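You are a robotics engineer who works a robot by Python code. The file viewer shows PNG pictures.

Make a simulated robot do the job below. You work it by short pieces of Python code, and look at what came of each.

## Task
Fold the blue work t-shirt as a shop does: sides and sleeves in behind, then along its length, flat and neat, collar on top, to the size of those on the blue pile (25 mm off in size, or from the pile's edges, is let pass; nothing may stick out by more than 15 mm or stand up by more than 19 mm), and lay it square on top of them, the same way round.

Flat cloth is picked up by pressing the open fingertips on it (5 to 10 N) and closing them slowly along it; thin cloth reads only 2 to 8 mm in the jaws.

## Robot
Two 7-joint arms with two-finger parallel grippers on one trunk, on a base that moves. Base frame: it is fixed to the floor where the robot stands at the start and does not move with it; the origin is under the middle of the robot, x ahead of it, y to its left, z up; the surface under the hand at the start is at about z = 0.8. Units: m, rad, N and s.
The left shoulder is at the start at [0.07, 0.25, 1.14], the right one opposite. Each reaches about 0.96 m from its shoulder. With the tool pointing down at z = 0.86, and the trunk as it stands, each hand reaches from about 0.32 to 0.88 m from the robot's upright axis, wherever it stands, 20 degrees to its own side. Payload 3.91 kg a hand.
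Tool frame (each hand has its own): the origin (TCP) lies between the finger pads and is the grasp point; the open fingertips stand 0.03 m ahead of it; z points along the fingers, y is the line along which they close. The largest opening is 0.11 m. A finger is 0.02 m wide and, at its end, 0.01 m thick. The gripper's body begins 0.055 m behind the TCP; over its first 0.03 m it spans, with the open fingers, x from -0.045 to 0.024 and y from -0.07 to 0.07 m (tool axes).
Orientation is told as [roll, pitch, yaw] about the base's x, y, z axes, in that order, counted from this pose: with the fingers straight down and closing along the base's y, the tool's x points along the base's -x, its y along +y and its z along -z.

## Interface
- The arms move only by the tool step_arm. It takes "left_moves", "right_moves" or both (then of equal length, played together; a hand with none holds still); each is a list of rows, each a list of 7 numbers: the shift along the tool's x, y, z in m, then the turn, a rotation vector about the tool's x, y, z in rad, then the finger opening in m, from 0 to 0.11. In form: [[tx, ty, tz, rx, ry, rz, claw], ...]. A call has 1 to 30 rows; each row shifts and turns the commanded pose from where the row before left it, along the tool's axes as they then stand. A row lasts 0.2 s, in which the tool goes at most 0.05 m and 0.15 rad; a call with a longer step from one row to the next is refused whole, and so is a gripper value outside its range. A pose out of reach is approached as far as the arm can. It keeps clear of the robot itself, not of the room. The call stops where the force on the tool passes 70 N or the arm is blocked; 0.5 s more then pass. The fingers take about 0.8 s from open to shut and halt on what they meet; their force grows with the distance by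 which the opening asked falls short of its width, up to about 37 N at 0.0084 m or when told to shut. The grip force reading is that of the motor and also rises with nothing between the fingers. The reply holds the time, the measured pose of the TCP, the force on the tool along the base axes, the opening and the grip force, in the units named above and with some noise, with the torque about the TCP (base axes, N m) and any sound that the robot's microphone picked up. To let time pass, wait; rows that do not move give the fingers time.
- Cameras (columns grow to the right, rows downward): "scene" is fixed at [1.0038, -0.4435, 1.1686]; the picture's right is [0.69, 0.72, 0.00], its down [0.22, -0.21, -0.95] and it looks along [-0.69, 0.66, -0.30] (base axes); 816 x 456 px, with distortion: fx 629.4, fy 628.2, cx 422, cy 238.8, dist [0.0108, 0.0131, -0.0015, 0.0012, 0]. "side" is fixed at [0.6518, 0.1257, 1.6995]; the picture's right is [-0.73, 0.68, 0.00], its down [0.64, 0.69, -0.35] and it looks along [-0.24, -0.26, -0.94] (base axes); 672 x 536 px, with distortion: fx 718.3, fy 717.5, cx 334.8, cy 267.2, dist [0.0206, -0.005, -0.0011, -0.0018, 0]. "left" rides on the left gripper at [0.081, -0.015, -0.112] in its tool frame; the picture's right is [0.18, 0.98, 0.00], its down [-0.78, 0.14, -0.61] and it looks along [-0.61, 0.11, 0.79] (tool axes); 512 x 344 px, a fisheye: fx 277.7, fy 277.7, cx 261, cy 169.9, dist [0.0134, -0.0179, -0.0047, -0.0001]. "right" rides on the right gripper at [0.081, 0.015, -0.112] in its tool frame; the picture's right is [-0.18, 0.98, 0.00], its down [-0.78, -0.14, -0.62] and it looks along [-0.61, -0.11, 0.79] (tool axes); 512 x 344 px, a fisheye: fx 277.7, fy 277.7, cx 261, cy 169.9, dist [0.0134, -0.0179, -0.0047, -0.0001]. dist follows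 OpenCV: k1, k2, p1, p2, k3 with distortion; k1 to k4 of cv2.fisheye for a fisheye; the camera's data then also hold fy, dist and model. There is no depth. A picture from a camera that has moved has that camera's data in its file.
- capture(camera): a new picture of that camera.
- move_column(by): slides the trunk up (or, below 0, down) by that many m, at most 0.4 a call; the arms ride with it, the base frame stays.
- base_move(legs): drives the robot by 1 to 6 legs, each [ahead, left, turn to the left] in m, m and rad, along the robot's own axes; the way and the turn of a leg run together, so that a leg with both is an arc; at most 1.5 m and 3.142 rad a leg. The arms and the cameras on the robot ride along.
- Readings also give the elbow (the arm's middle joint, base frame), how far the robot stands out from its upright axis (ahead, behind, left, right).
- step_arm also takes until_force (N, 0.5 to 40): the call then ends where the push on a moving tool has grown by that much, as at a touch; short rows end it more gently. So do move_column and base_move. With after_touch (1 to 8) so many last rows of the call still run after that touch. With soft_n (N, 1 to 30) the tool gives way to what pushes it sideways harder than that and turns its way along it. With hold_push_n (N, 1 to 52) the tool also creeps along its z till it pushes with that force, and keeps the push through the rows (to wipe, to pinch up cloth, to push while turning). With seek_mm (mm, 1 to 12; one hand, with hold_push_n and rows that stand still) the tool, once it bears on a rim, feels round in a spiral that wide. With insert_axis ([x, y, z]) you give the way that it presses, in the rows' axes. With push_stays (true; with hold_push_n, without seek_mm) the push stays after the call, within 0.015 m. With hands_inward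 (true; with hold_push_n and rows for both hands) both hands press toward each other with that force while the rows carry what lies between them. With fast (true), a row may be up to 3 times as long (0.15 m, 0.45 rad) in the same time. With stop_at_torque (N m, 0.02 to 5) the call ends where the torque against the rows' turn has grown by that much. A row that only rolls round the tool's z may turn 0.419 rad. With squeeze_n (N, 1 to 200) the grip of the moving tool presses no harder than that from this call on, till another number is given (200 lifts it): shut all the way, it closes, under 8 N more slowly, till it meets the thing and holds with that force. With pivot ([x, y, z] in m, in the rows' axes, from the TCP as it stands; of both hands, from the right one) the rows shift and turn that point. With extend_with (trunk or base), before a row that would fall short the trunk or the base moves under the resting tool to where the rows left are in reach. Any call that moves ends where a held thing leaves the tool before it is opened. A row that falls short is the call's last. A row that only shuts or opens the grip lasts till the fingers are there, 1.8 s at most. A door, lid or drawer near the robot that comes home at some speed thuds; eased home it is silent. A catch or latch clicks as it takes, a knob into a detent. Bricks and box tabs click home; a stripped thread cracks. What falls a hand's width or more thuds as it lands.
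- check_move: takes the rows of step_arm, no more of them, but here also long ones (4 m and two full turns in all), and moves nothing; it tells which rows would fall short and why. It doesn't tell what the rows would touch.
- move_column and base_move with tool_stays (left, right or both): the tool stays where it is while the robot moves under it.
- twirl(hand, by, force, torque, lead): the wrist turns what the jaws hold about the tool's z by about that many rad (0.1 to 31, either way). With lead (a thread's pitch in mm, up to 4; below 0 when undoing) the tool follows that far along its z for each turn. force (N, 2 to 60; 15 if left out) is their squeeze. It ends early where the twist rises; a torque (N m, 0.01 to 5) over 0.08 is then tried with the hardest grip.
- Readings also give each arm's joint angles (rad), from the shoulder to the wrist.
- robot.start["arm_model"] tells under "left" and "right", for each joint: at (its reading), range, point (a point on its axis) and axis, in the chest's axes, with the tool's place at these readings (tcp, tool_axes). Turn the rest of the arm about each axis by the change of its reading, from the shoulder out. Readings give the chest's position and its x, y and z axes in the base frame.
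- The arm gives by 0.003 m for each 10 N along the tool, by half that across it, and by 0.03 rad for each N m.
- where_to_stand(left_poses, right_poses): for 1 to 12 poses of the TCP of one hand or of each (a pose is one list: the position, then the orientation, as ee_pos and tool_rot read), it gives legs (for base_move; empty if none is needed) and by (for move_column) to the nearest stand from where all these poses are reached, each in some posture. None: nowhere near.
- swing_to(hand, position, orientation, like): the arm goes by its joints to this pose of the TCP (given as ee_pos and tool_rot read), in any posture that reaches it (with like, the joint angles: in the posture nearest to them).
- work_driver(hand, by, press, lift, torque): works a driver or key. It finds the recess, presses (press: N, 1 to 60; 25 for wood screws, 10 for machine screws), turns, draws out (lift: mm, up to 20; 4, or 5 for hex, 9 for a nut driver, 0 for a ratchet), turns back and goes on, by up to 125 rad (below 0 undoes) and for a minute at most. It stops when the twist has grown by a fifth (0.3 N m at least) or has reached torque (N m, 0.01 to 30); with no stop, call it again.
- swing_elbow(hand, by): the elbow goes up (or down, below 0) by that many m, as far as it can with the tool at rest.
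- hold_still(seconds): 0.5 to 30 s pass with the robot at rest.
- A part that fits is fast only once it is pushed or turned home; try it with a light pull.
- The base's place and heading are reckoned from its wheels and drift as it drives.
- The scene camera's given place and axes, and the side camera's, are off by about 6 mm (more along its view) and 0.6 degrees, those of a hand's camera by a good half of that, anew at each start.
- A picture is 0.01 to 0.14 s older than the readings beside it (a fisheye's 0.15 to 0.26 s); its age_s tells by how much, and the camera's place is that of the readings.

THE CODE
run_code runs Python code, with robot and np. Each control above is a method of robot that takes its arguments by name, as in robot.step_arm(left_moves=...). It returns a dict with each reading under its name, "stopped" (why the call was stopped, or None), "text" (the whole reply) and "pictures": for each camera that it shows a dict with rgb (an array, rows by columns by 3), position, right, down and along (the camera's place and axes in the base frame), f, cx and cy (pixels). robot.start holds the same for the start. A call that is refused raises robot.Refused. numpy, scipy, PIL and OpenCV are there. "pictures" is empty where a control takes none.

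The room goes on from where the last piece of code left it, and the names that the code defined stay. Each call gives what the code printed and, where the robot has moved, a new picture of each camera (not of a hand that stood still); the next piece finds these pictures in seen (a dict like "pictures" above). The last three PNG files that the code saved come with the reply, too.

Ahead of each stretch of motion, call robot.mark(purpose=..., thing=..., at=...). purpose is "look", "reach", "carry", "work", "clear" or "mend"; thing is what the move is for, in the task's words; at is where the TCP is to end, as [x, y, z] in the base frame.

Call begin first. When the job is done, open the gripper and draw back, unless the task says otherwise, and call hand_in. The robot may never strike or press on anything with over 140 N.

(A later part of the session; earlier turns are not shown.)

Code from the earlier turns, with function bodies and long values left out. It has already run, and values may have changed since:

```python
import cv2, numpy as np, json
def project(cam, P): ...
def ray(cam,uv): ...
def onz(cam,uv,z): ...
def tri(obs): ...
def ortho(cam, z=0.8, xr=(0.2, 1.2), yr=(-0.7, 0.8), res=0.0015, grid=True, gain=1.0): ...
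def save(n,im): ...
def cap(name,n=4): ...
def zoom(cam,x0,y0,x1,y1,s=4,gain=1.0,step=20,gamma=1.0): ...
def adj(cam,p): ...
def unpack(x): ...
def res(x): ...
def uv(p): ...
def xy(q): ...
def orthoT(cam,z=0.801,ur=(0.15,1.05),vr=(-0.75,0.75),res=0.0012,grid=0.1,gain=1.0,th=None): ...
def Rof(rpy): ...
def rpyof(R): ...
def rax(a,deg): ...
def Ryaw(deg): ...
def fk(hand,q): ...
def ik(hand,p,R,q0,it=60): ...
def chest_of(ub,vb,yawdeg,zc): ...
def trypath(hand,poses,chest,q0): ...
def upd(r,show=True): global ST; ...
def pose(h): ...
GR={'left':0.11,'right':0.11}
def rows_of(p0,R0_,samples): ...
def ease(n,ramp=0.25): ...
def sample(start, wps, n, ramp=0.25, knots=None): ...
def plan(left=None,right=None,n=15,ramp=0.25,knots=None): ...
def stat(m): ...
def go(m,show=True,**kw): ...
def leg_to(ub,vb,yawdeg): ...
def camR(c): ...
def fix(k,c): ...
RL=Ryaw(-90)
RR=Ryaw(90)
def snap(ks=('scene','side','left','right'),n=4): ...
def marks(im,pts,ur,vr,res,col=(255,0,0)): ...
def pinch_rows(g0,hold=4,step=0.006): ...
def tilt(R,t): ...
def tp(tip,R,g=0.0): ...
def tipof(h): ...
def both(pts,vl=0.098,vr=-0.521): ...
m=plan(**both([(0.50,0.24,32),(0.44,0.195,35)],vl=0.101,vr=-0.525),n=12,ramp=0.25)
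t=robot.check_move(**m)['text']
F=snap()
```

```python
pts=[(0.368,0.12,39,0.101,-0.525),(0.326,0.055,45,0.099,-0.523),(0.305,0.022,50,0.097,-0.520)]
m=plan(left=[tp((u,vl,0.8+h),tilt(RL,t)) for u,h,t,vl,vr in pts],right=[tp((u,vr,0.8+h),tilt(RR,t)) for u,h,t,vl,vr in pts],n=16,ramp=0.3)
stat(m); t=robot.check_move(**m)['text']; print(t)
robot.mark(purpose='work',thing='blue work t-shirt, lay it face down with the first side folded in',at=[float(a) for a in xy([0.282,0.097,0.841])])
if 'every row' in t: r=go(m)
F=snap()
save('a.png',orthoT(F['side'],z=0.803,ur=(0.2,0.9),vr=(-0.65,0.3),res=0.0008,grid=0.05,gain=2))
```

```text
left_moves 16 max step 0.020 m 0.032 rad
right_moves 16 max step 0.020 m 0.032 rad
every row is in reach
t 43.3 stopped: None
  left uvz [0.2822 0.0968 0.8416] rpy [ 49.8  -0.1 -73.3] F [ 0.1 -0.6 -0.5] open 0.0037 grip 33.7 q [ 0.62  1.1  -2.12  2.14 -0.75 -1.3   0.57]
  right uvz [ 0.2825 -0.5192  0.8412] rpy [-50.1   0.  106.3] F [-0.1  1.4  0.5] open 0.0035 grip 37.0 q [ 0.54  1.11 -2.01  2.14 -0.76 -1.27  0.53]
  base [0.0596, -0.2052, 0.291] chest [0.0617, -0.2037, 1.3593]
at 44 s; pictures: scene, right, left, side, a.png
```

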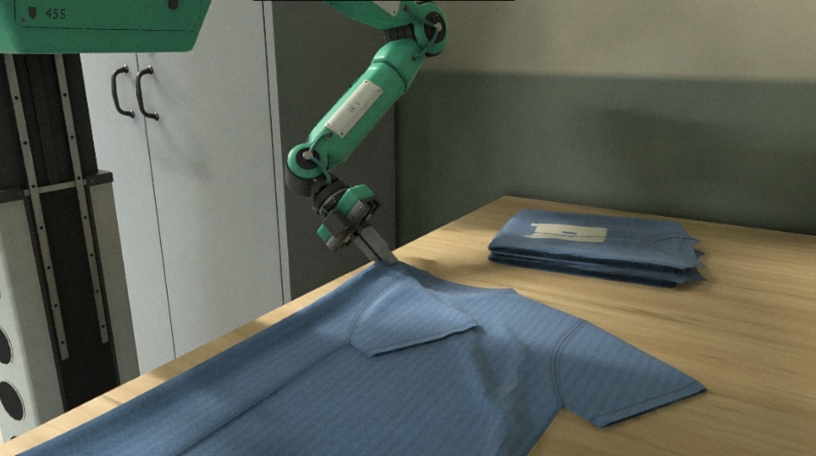

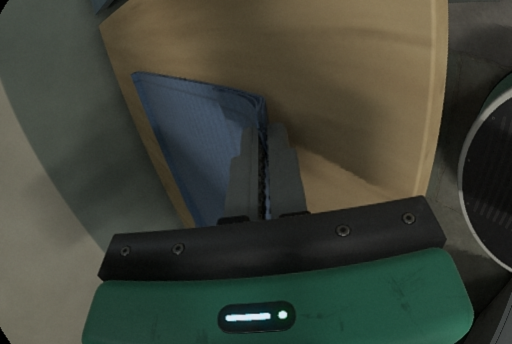

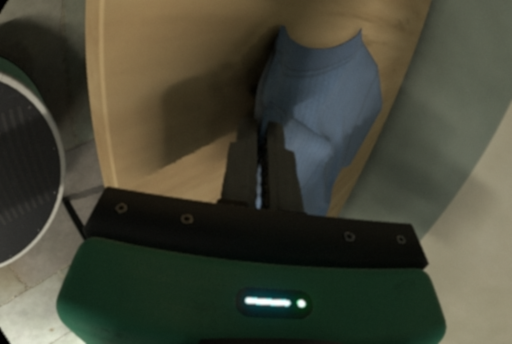

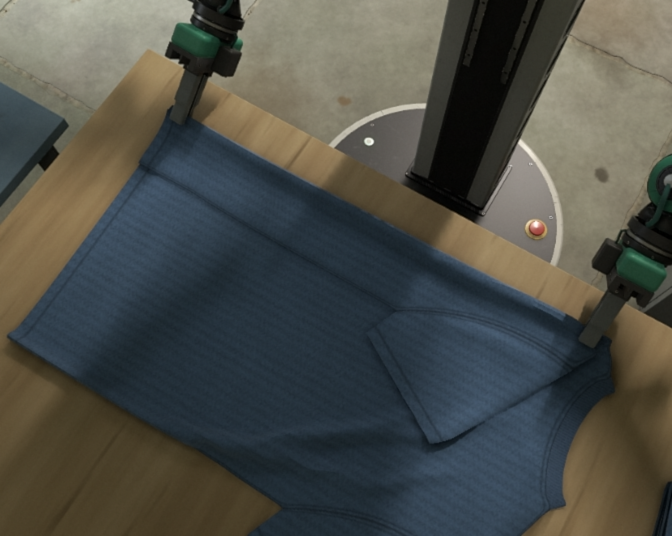

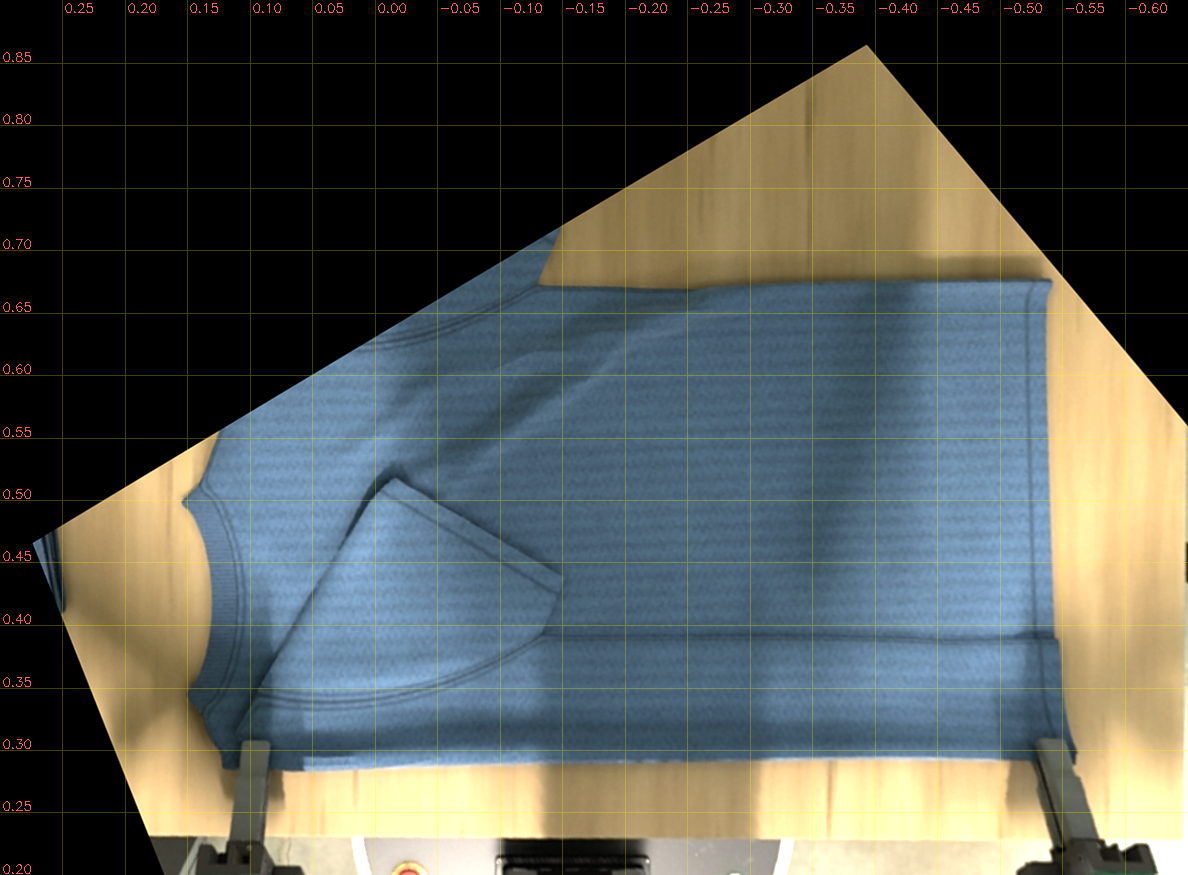

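```python
print(tipof('left'),tipof('right'),GR)
def rel(h,v,R):
    p,Rc=pose(h); Rt=tilt(R,50)
    S=[(p,Rc,0.022),(p,Rc,0.022)]
    S+=sample((p,Rc,0.022),[tp((0.272,v,0.826),Rt,0.022),tp((0.262,v,0.85),tilt(R,42),0.025),tp((0.31,v,0.90),tilt(R,25),0.03)],12,0.25)
    return rows_of(p,Rc,S)
m=dict(left_moves=rel('left',0.097,RL),right_moves=rel('right',-0.520,RR))
stat(m); t=robot.check_move(**m)['text']; print(t)
robot.mark(purpose='clear',thing='blue work t-shirt, first fold',at=[float(a) for a in xy([0.297,0.097,0.927])])
if 'every row' in t: r=go(m)
F=snap()
save('a.png',orthoT(F['side'],z=0.803,ur=(0.2,0.9),vr=(-0.65,0.3),res=0.0008,grid=0.05,gain=2))
save('b.png',orthoT(F['scene'],z=0.803,ur=(0.2,0.9),vr=(-0.45,0.3),res=0.0008,grid=0.05,gain=1.4))
```

```text
[0.30513422 0.0968804  0.82223232] [ 0.30547639 -0.51929361  0.82194708] {'left': 0.0, 'right': 0.0}
left_moves 14 max step 0.018 m 0.074 rad
right_moves 14 max step 0.018 m 0.073 rad
every row is in reach
t 47.5 stopped: None
  left uvz [0.2968 0.0968 0.9273] rpy [ 25.3   0.3 -73.7] F [-0.   0.3 -0.1] open 0.0288 grip 0.0 q [ 0.97  1.29 -2.08  2.44  0.04 -1.11  0.11]
  right uvz [ 0.2973 -0.5194  0.9277] rpy [-2.530e+01 -1.000e-01  1.066e+02] F [-0.5  0.6  0.5] open 0.0285 grip 0.0 q [ 0.84  1.3  -1.92  2.44  0.06 -1.12  0.07]
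  base [0.0596, -0.2052, 0.291] chest [0.0618, -0.2036, 1.3597]
at 48 s; pictures: scene, right, left, side, a.png, b.png
```

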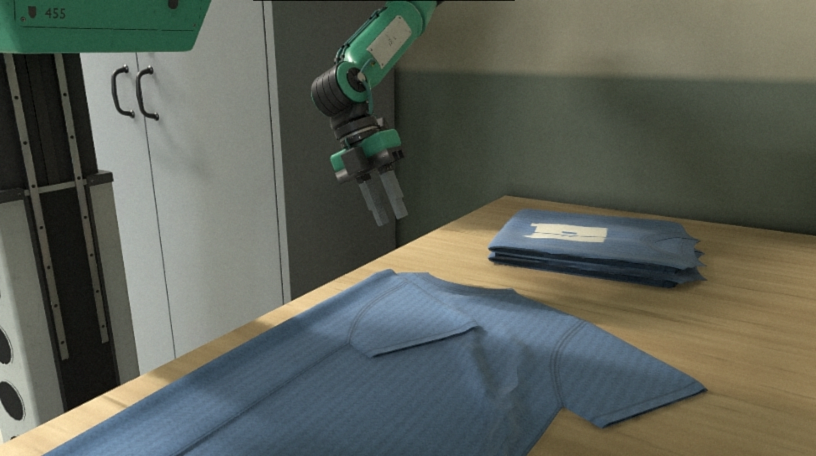

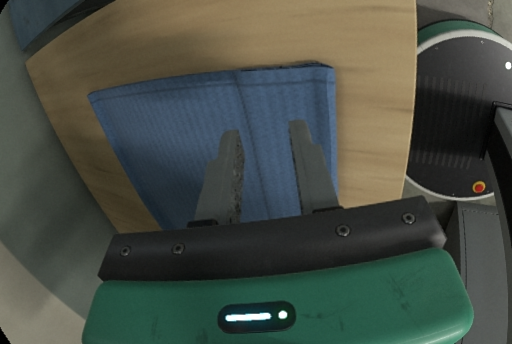

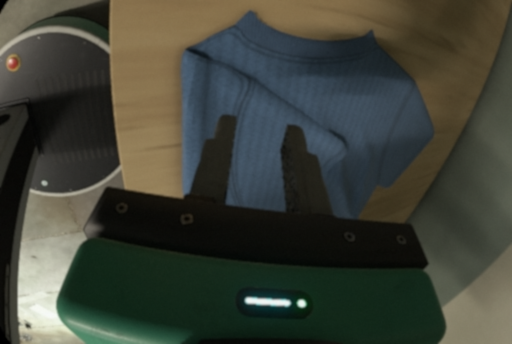

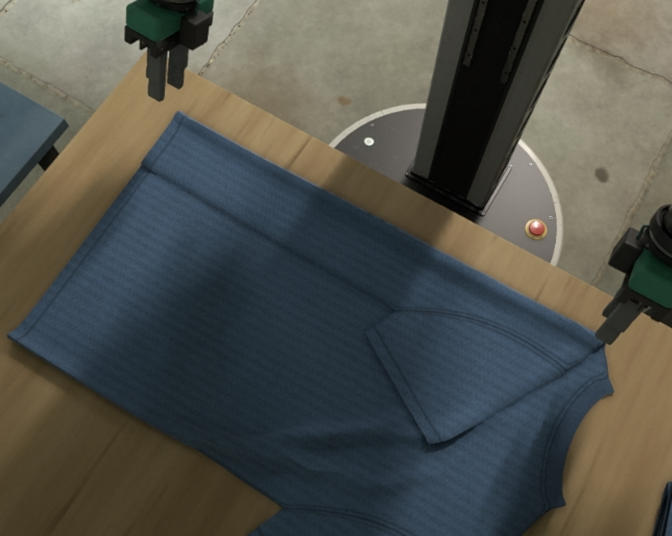

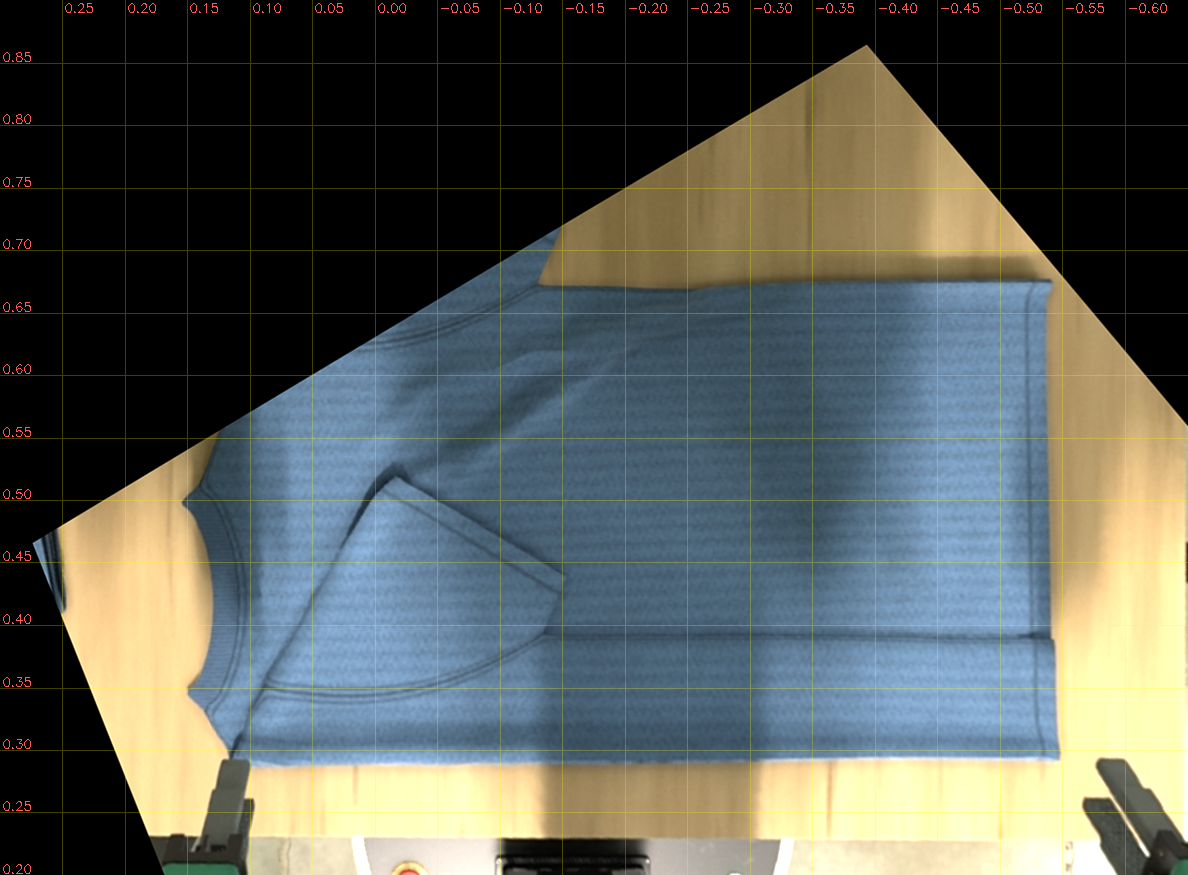

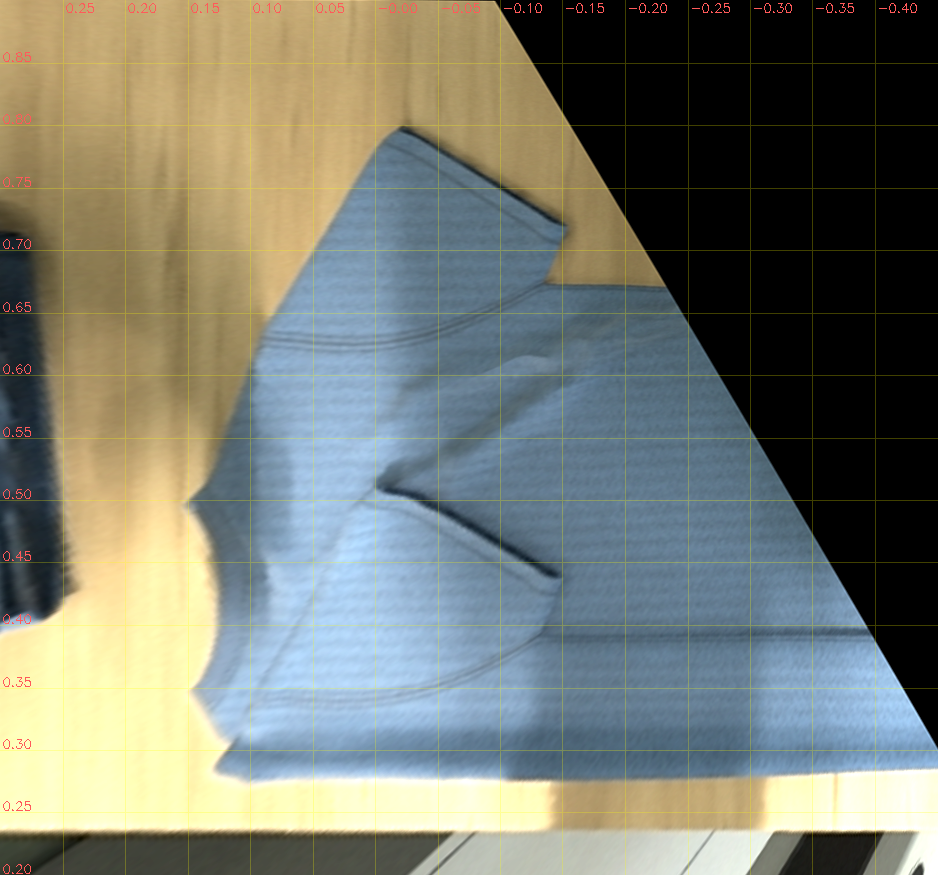

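```python
F3=snap(n=6)
save('a.png',np.vstack([zoom(F3['right'],200,40,360,120,8,2.0),zoom(F3['left'],160,10,320,100,8,2.6)]))
save('b.png',zoom(F3['scene'],300,250,720,456,3,1.5))
save('c.png',np.hstack([orthoT(F3['left'],z=0.803,ur=(0.2,0.9),vr=(-0.2,0.25),res=0.0008,grid=0.05,gain=2.2),orthoT(F3['right'],z=0.803,ur=(0.2,0.9),vr=(-0.65,-0.3),res=0.0008,grid=0.05,gain=1.7)]))
```

```text
at 48 s; pictures: a.png, b.png, c.png
```

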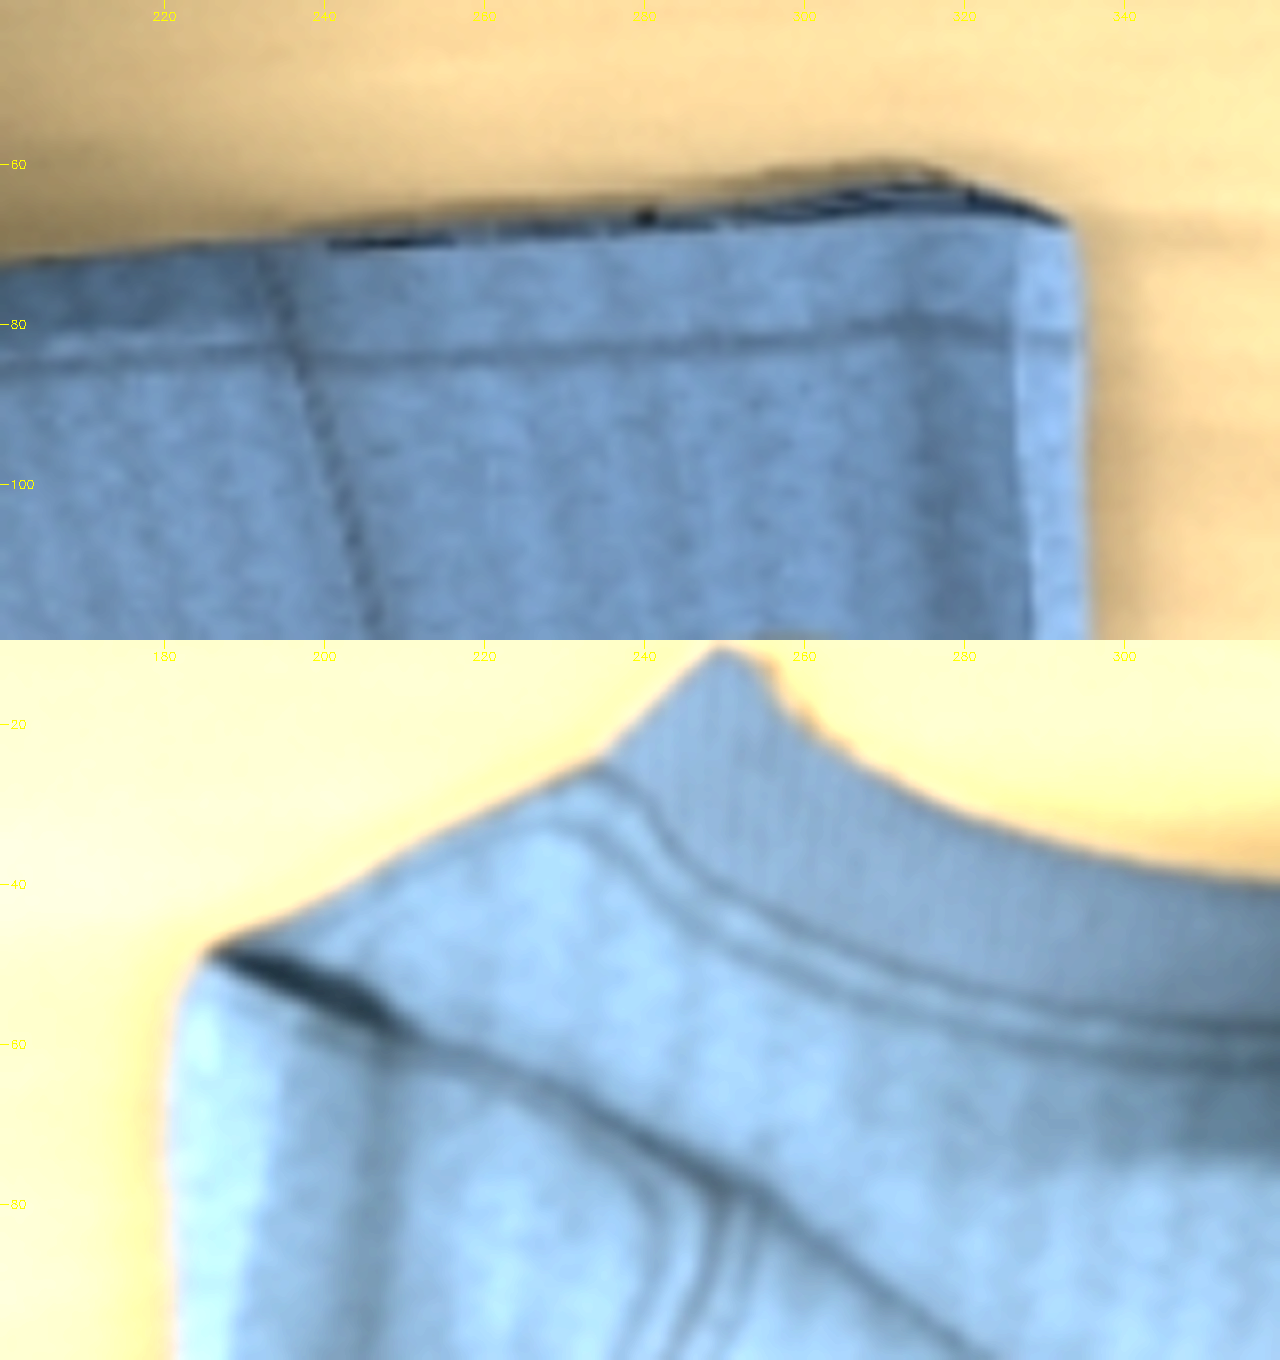

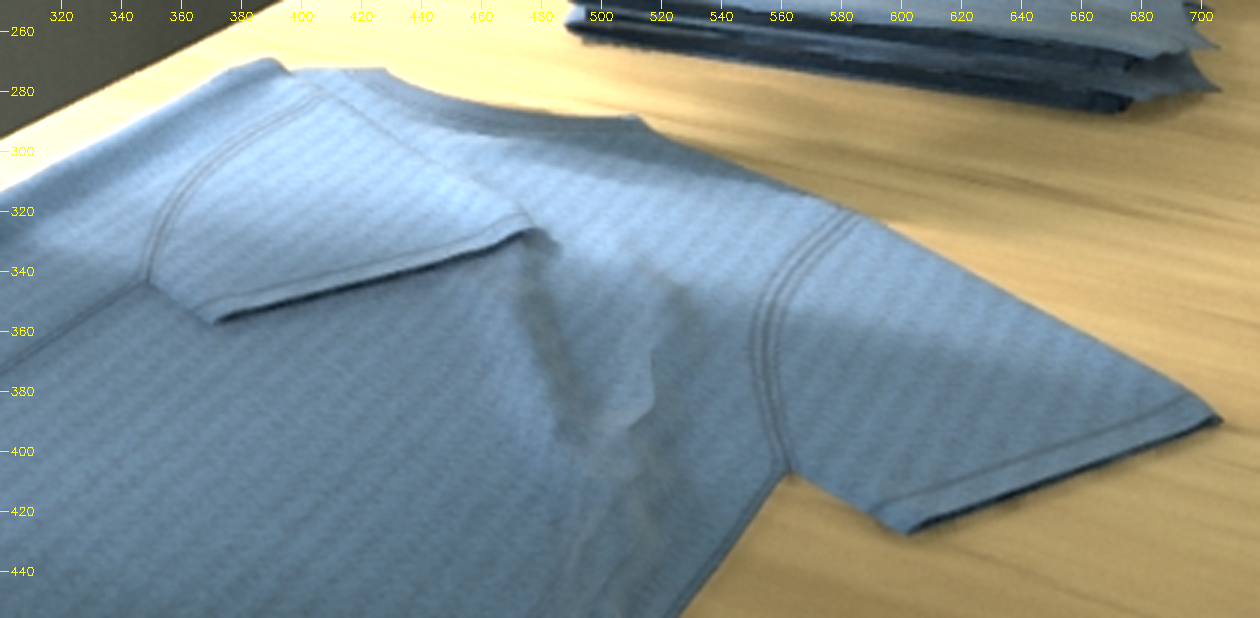

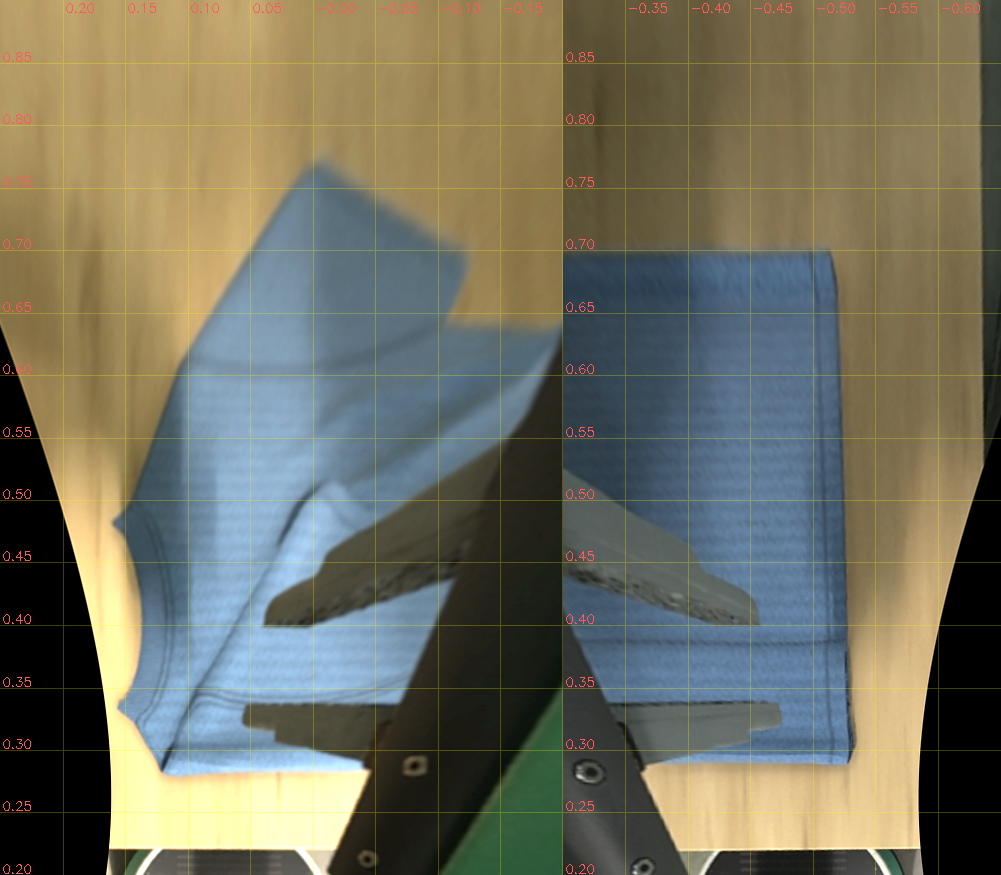

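```python
m=plan(left=[((0.52,0.04,0.985),tilt(RL,10),0.035),((0.767,-0.025,0.955),RL,0.035)],right=[((0.47,-0.521,0.975),tilt(RR,10),0.035),((0.651,-0.523,0.955),RR,0.035)],n=15,knots=[0,0.48,1])
stat(m); t=robot.check_move(**m)['text']; print(t)
robot.mark(purpose='reach',thing='blue work t-shirt, far sleeve tip and hem corner',at=[float(a) for a in xy([0.767,-0.025,0.83])])
if 'every row' in t:
    r=go(m,show=False); r=upd(robot.move_column(by=-0.085))
F=snap()
def handview(F,h,ur,vr,pts=(),z=0.801,res=0.0004,gain=2.0):
    return marks(orthoT(F[h],z=z,ur=ur,vr=vr,res=res,grid=0.02,gain=gain),pts,ur,vr,res)
def pads(h,g=None):
    p,R=pose(h); g=GR[h] if g is None else g; t=p+0.03*uv(R[:,2]); y=uv(R[:,1]); x=uv(R[:,0])
    return [t+s*(g/2+d)*y+e*0.01*x for s in (-1,1) for d in (0,0.01) for e in (-1,1)]
save('a.png',np.hstack([handview(F,'left',(0.62,0.86),(-0.14,0.1),pads('left')),handview(F,'right',(0.52,0.76),(-0.62,-0.38),pads('right'))]))
```

```text
left_moves 15 max step 0.044 m 0.050 rad
right_moves 15 max step 0.033 m 0.050 rad
every row is in reach
t 52.6 stopped: None
  left uvz [ 0.7671 -0.0249  0.8702] rpy [  0.1  -0.1 -73.4] F [0.  0.  0.2] open 0.0348 grip 0.0 q [ 1.33  0.29 -1.73  0.79  1.57 -1.24 -1.05]
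  right uvz [ 0.6502 -0.5252  0.8685] rpy [2.000e-01 1.000e-01 1.063e+02] F [-0.2  0.2  0.4] open 0.0345 grip 0.0 q [ 1.31  0.75 -1.71  1.38  1.43 -1.22 -0.9 ]
  base [0.0596, -0.2052, 0.291] chest [0.065, -0.2032, 1.2746]
at 53 s; pictures: scene, right, left, side, a.png
```

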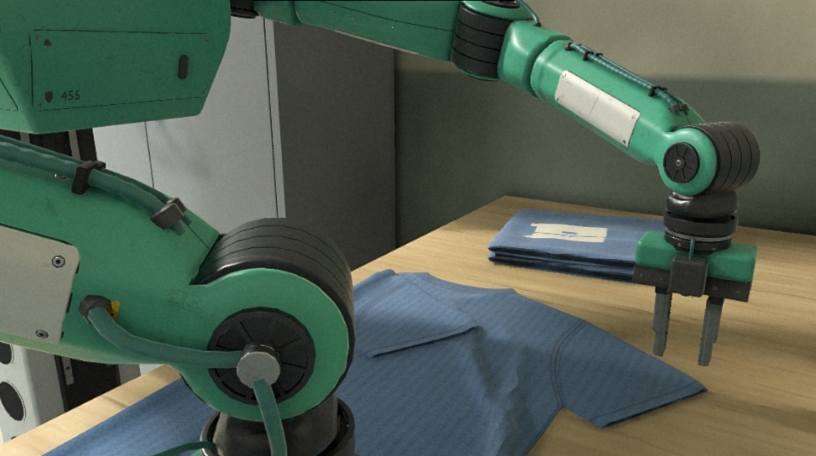

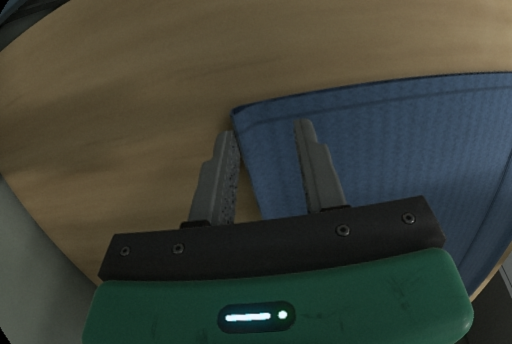

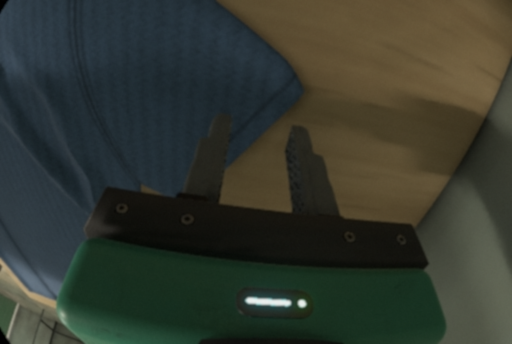

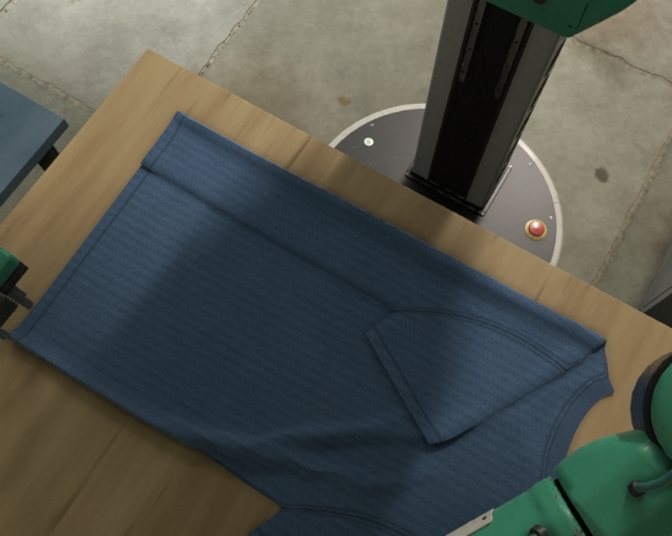

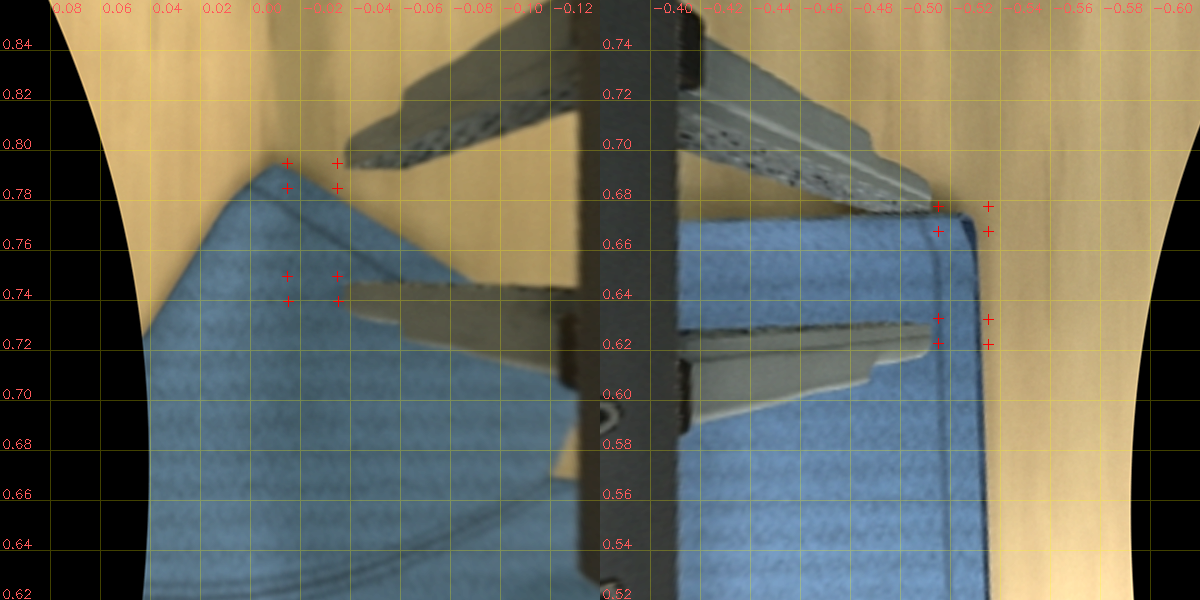

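```python
m=plan(left=[((0.763,-0.017,0.848),RL,0.035),((0.762,-0.016,0.833),RL,0.035)],right=[((0.647,-0.518,0.848),RR,0.035),((0.647,-0.517,0.833),RR,0.035)],n=6)
r=go(m,show=False)
robot.mark(purpose='work',thing='blue work t-shirt, pinch sleeve tip and hem corner',at=[float(a) for a in xy([0.762,-0.016,0.829])])
rw=[[0,0,0,0,0,0,g] for g in [0.035]*5+[0.029,0.023,0.017,0.011,0,0]]
r=go(dict(left_moves=rw,right_moves=rw),hold_push_n=7)
F=snap()
save('a.png',np.hstack([zoom(F['left'],180,50,340,200,4,2.3),zoom(F['right'],190,60,350,210,4,2.0)]))
save('b.png',orthoT(F['side'],z=0.803,ur=(0.2,0.9),vr=(-0.65,0.3),res=0.0008,grid=0.05,gain=2))
```

```text
t 62.7 stopped: None
  left uvz [ 0.7618 -0.0162  0.8298] rpy [  0.2   0.  -73.9] F [1.  0.5 5.8] open 0.0025 grip 5.7 q [ 1.27  0.27 -1.71  0.72  1.54 -1.2  -1.1 ]
  right uvz [ 0.6479 -0.5153  0.8293] rpy [-1.000e-01 -1.000e-01  1.063e+02] F [-0.8 -0.1  7.5] open 0.0027 grip 9.5 q [ 1.24  0.71 -1.71  1.33  1.4  -1.16 -0.9 ]
  base [0.0596, -0.2052, 0.291] chest [0.0637, -0.2035, 1.2747]
at 63 s; pictures: scene, right, left, side, a.png, b.png
```

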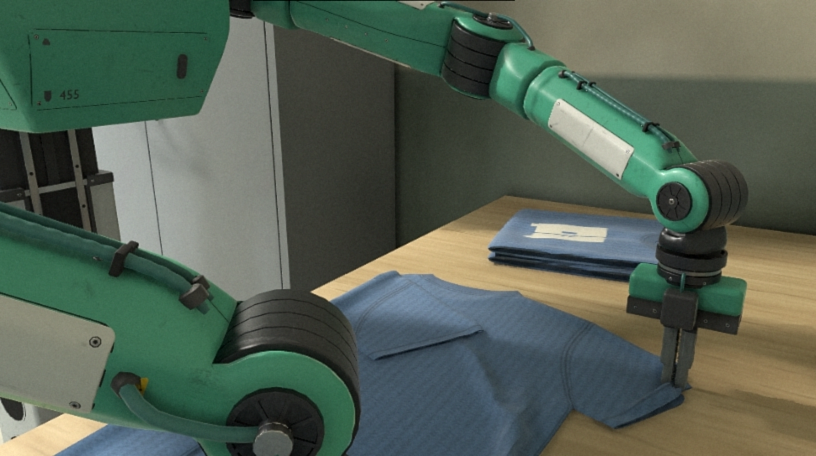

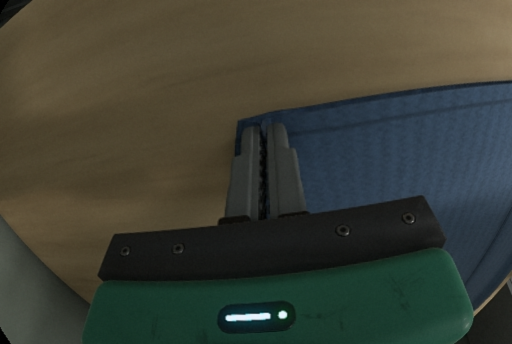

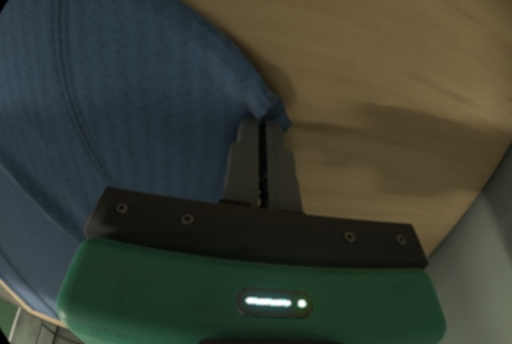

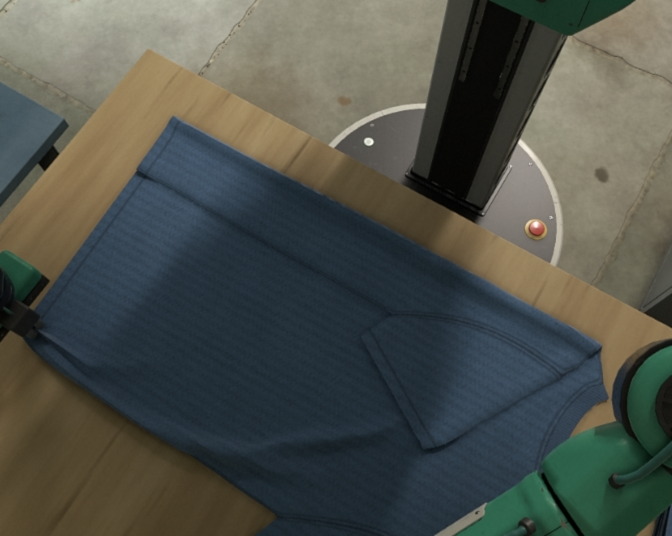

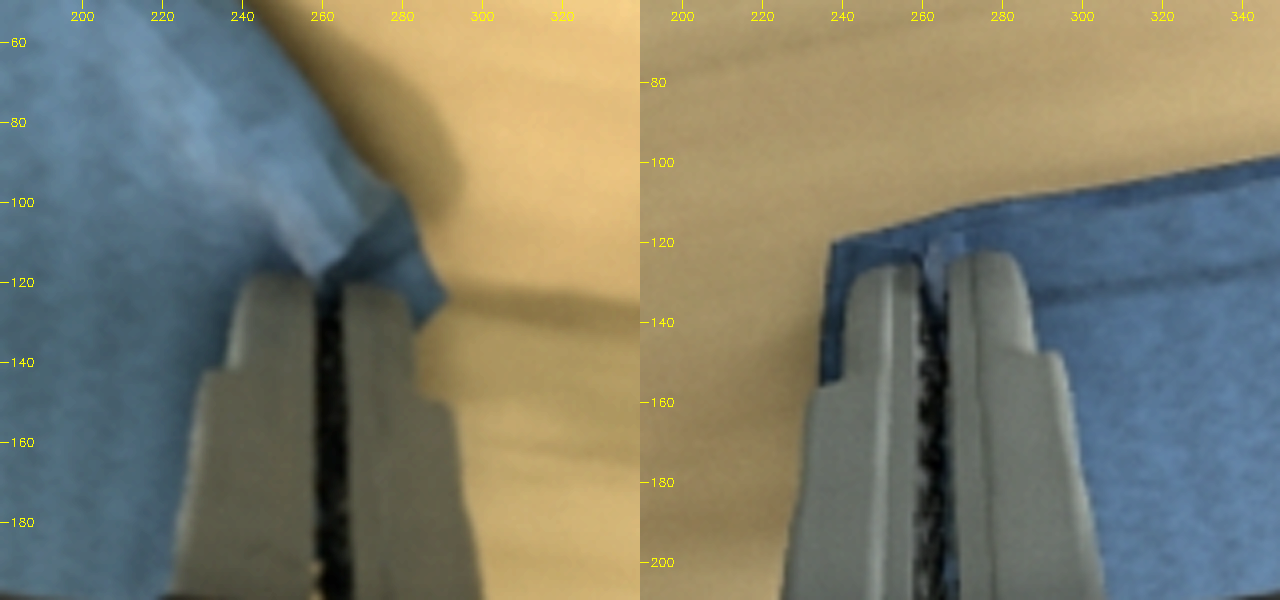

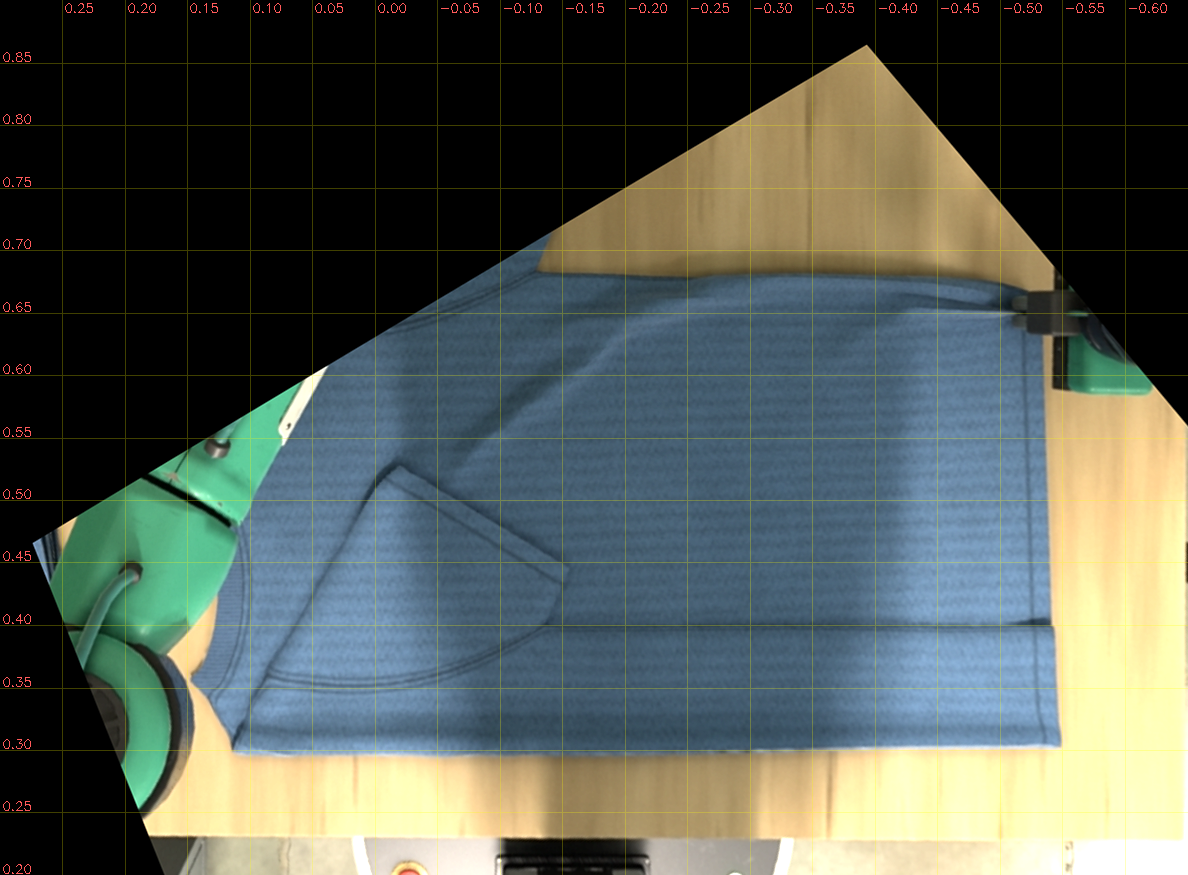

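```python
def arc2(phi):
    f=np.radians(phi); k=1-0.09*np.sin(f); t=45*np.clip((phi-50)/125,0,1)**1.2
    L=tp((0.577+0.185*k*np.cos(f),-0.016,0.80+0.185*k*np.sin(f)+0.029*phi/180),tilt(RL,t))
    Rr=tp((0.584+0.064*np.cos(f),-0.5165,0.80+0.064*k*np.sin(f)+0.021*phi/180),tilt(RR,t))
    return L,Rr
ph=[15,30,45,60]
m=plan(left=[arc2(a)[0] for a in ph],right=[arc2(a)[1] for a in ph],n=12,knots=[0]+ph)
stat(m); t=robot.check_move(**m)['text']; print(t)
robot.mark(purpose='work',thing='blue work t-shirt, fold the second side and sleeve in',at=[float(a) for a in xy(arc2(180)[0][0])])
if 'every row' in t: r=go(m)
```

```text
left_moves 12 max step 0.022 m 0.016 rad
right_moves 12 max step 0.008 m 0.016 rad
every row is in reach
t 65.3 stopped: None
  left uvz [ 0.6624 -0.0159  0.984 ] rpy [  1.7  -0.3 -73.3] F [ 0.1 -0.  -0.2] open 0.0025 grip 4.3 q [ 1.49  0.62 -1.71  1.49  1.5  -1.36 -0.68]
  right uvz [ 0.6146 -0.5173  0.8846] rpy [ -1.8   0.  106.7] F [-0.2  0.3 -0.1] open 0.0027 grip 9.7 q [ 1.3   0.84 -1.7   1.57  1.35 -1.22 -0.79]
  base [0.0596, -0.2052, 0.291] chest [0.0648, -0.2031, 1.2755]
at 65 s; pictures: scene, right, left, side
```

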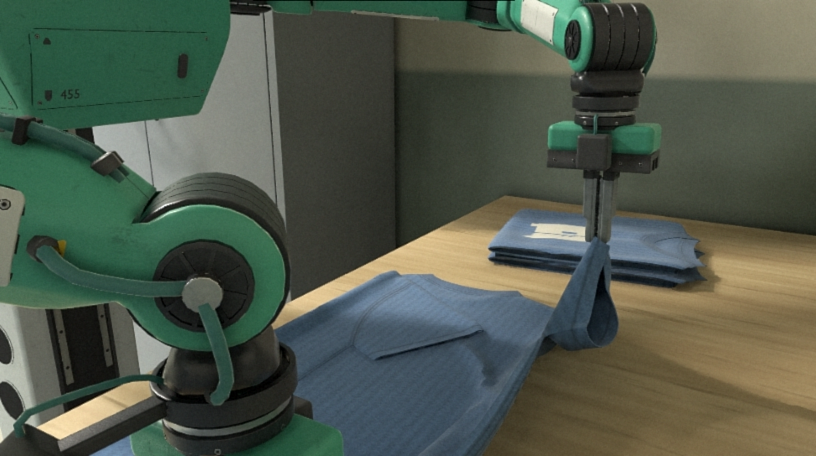

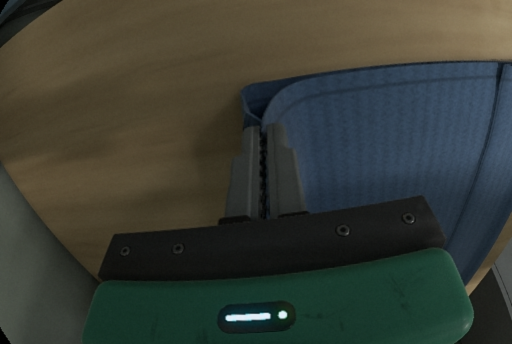

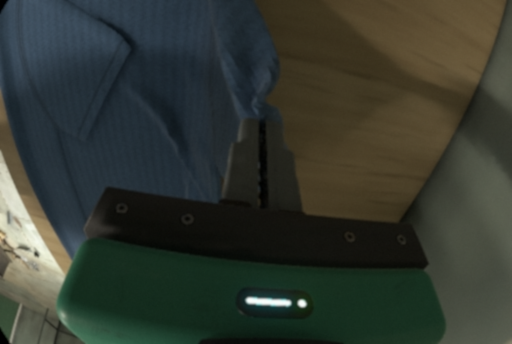

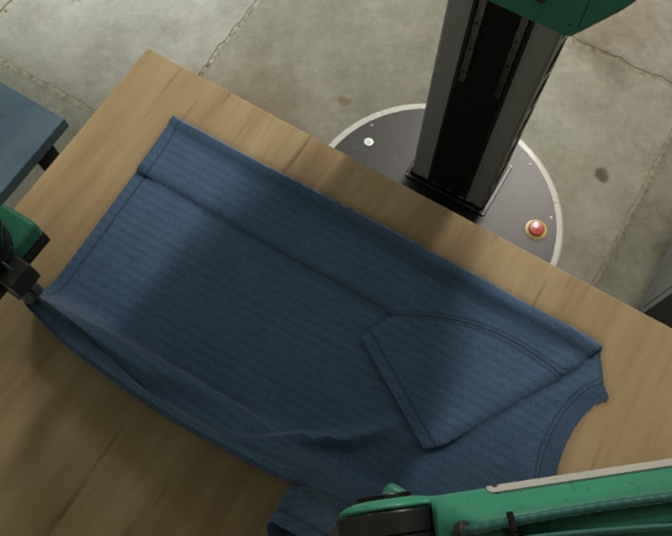

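```python
F=snap()
save('a.png',zoom(F['scene'],420,220,680,456,4,1.7))
save('b.png',zoom(F['side'],0,260,440,536,3,2.8))
save('c.png',np.hstack([zoom(F['left'],160,0,320,200,4,2.8),zoom(F['right'],200,40,360,240,4,2.2)]))
```

```text
at 66 s; pictures: a.png, b.png, c.png
```

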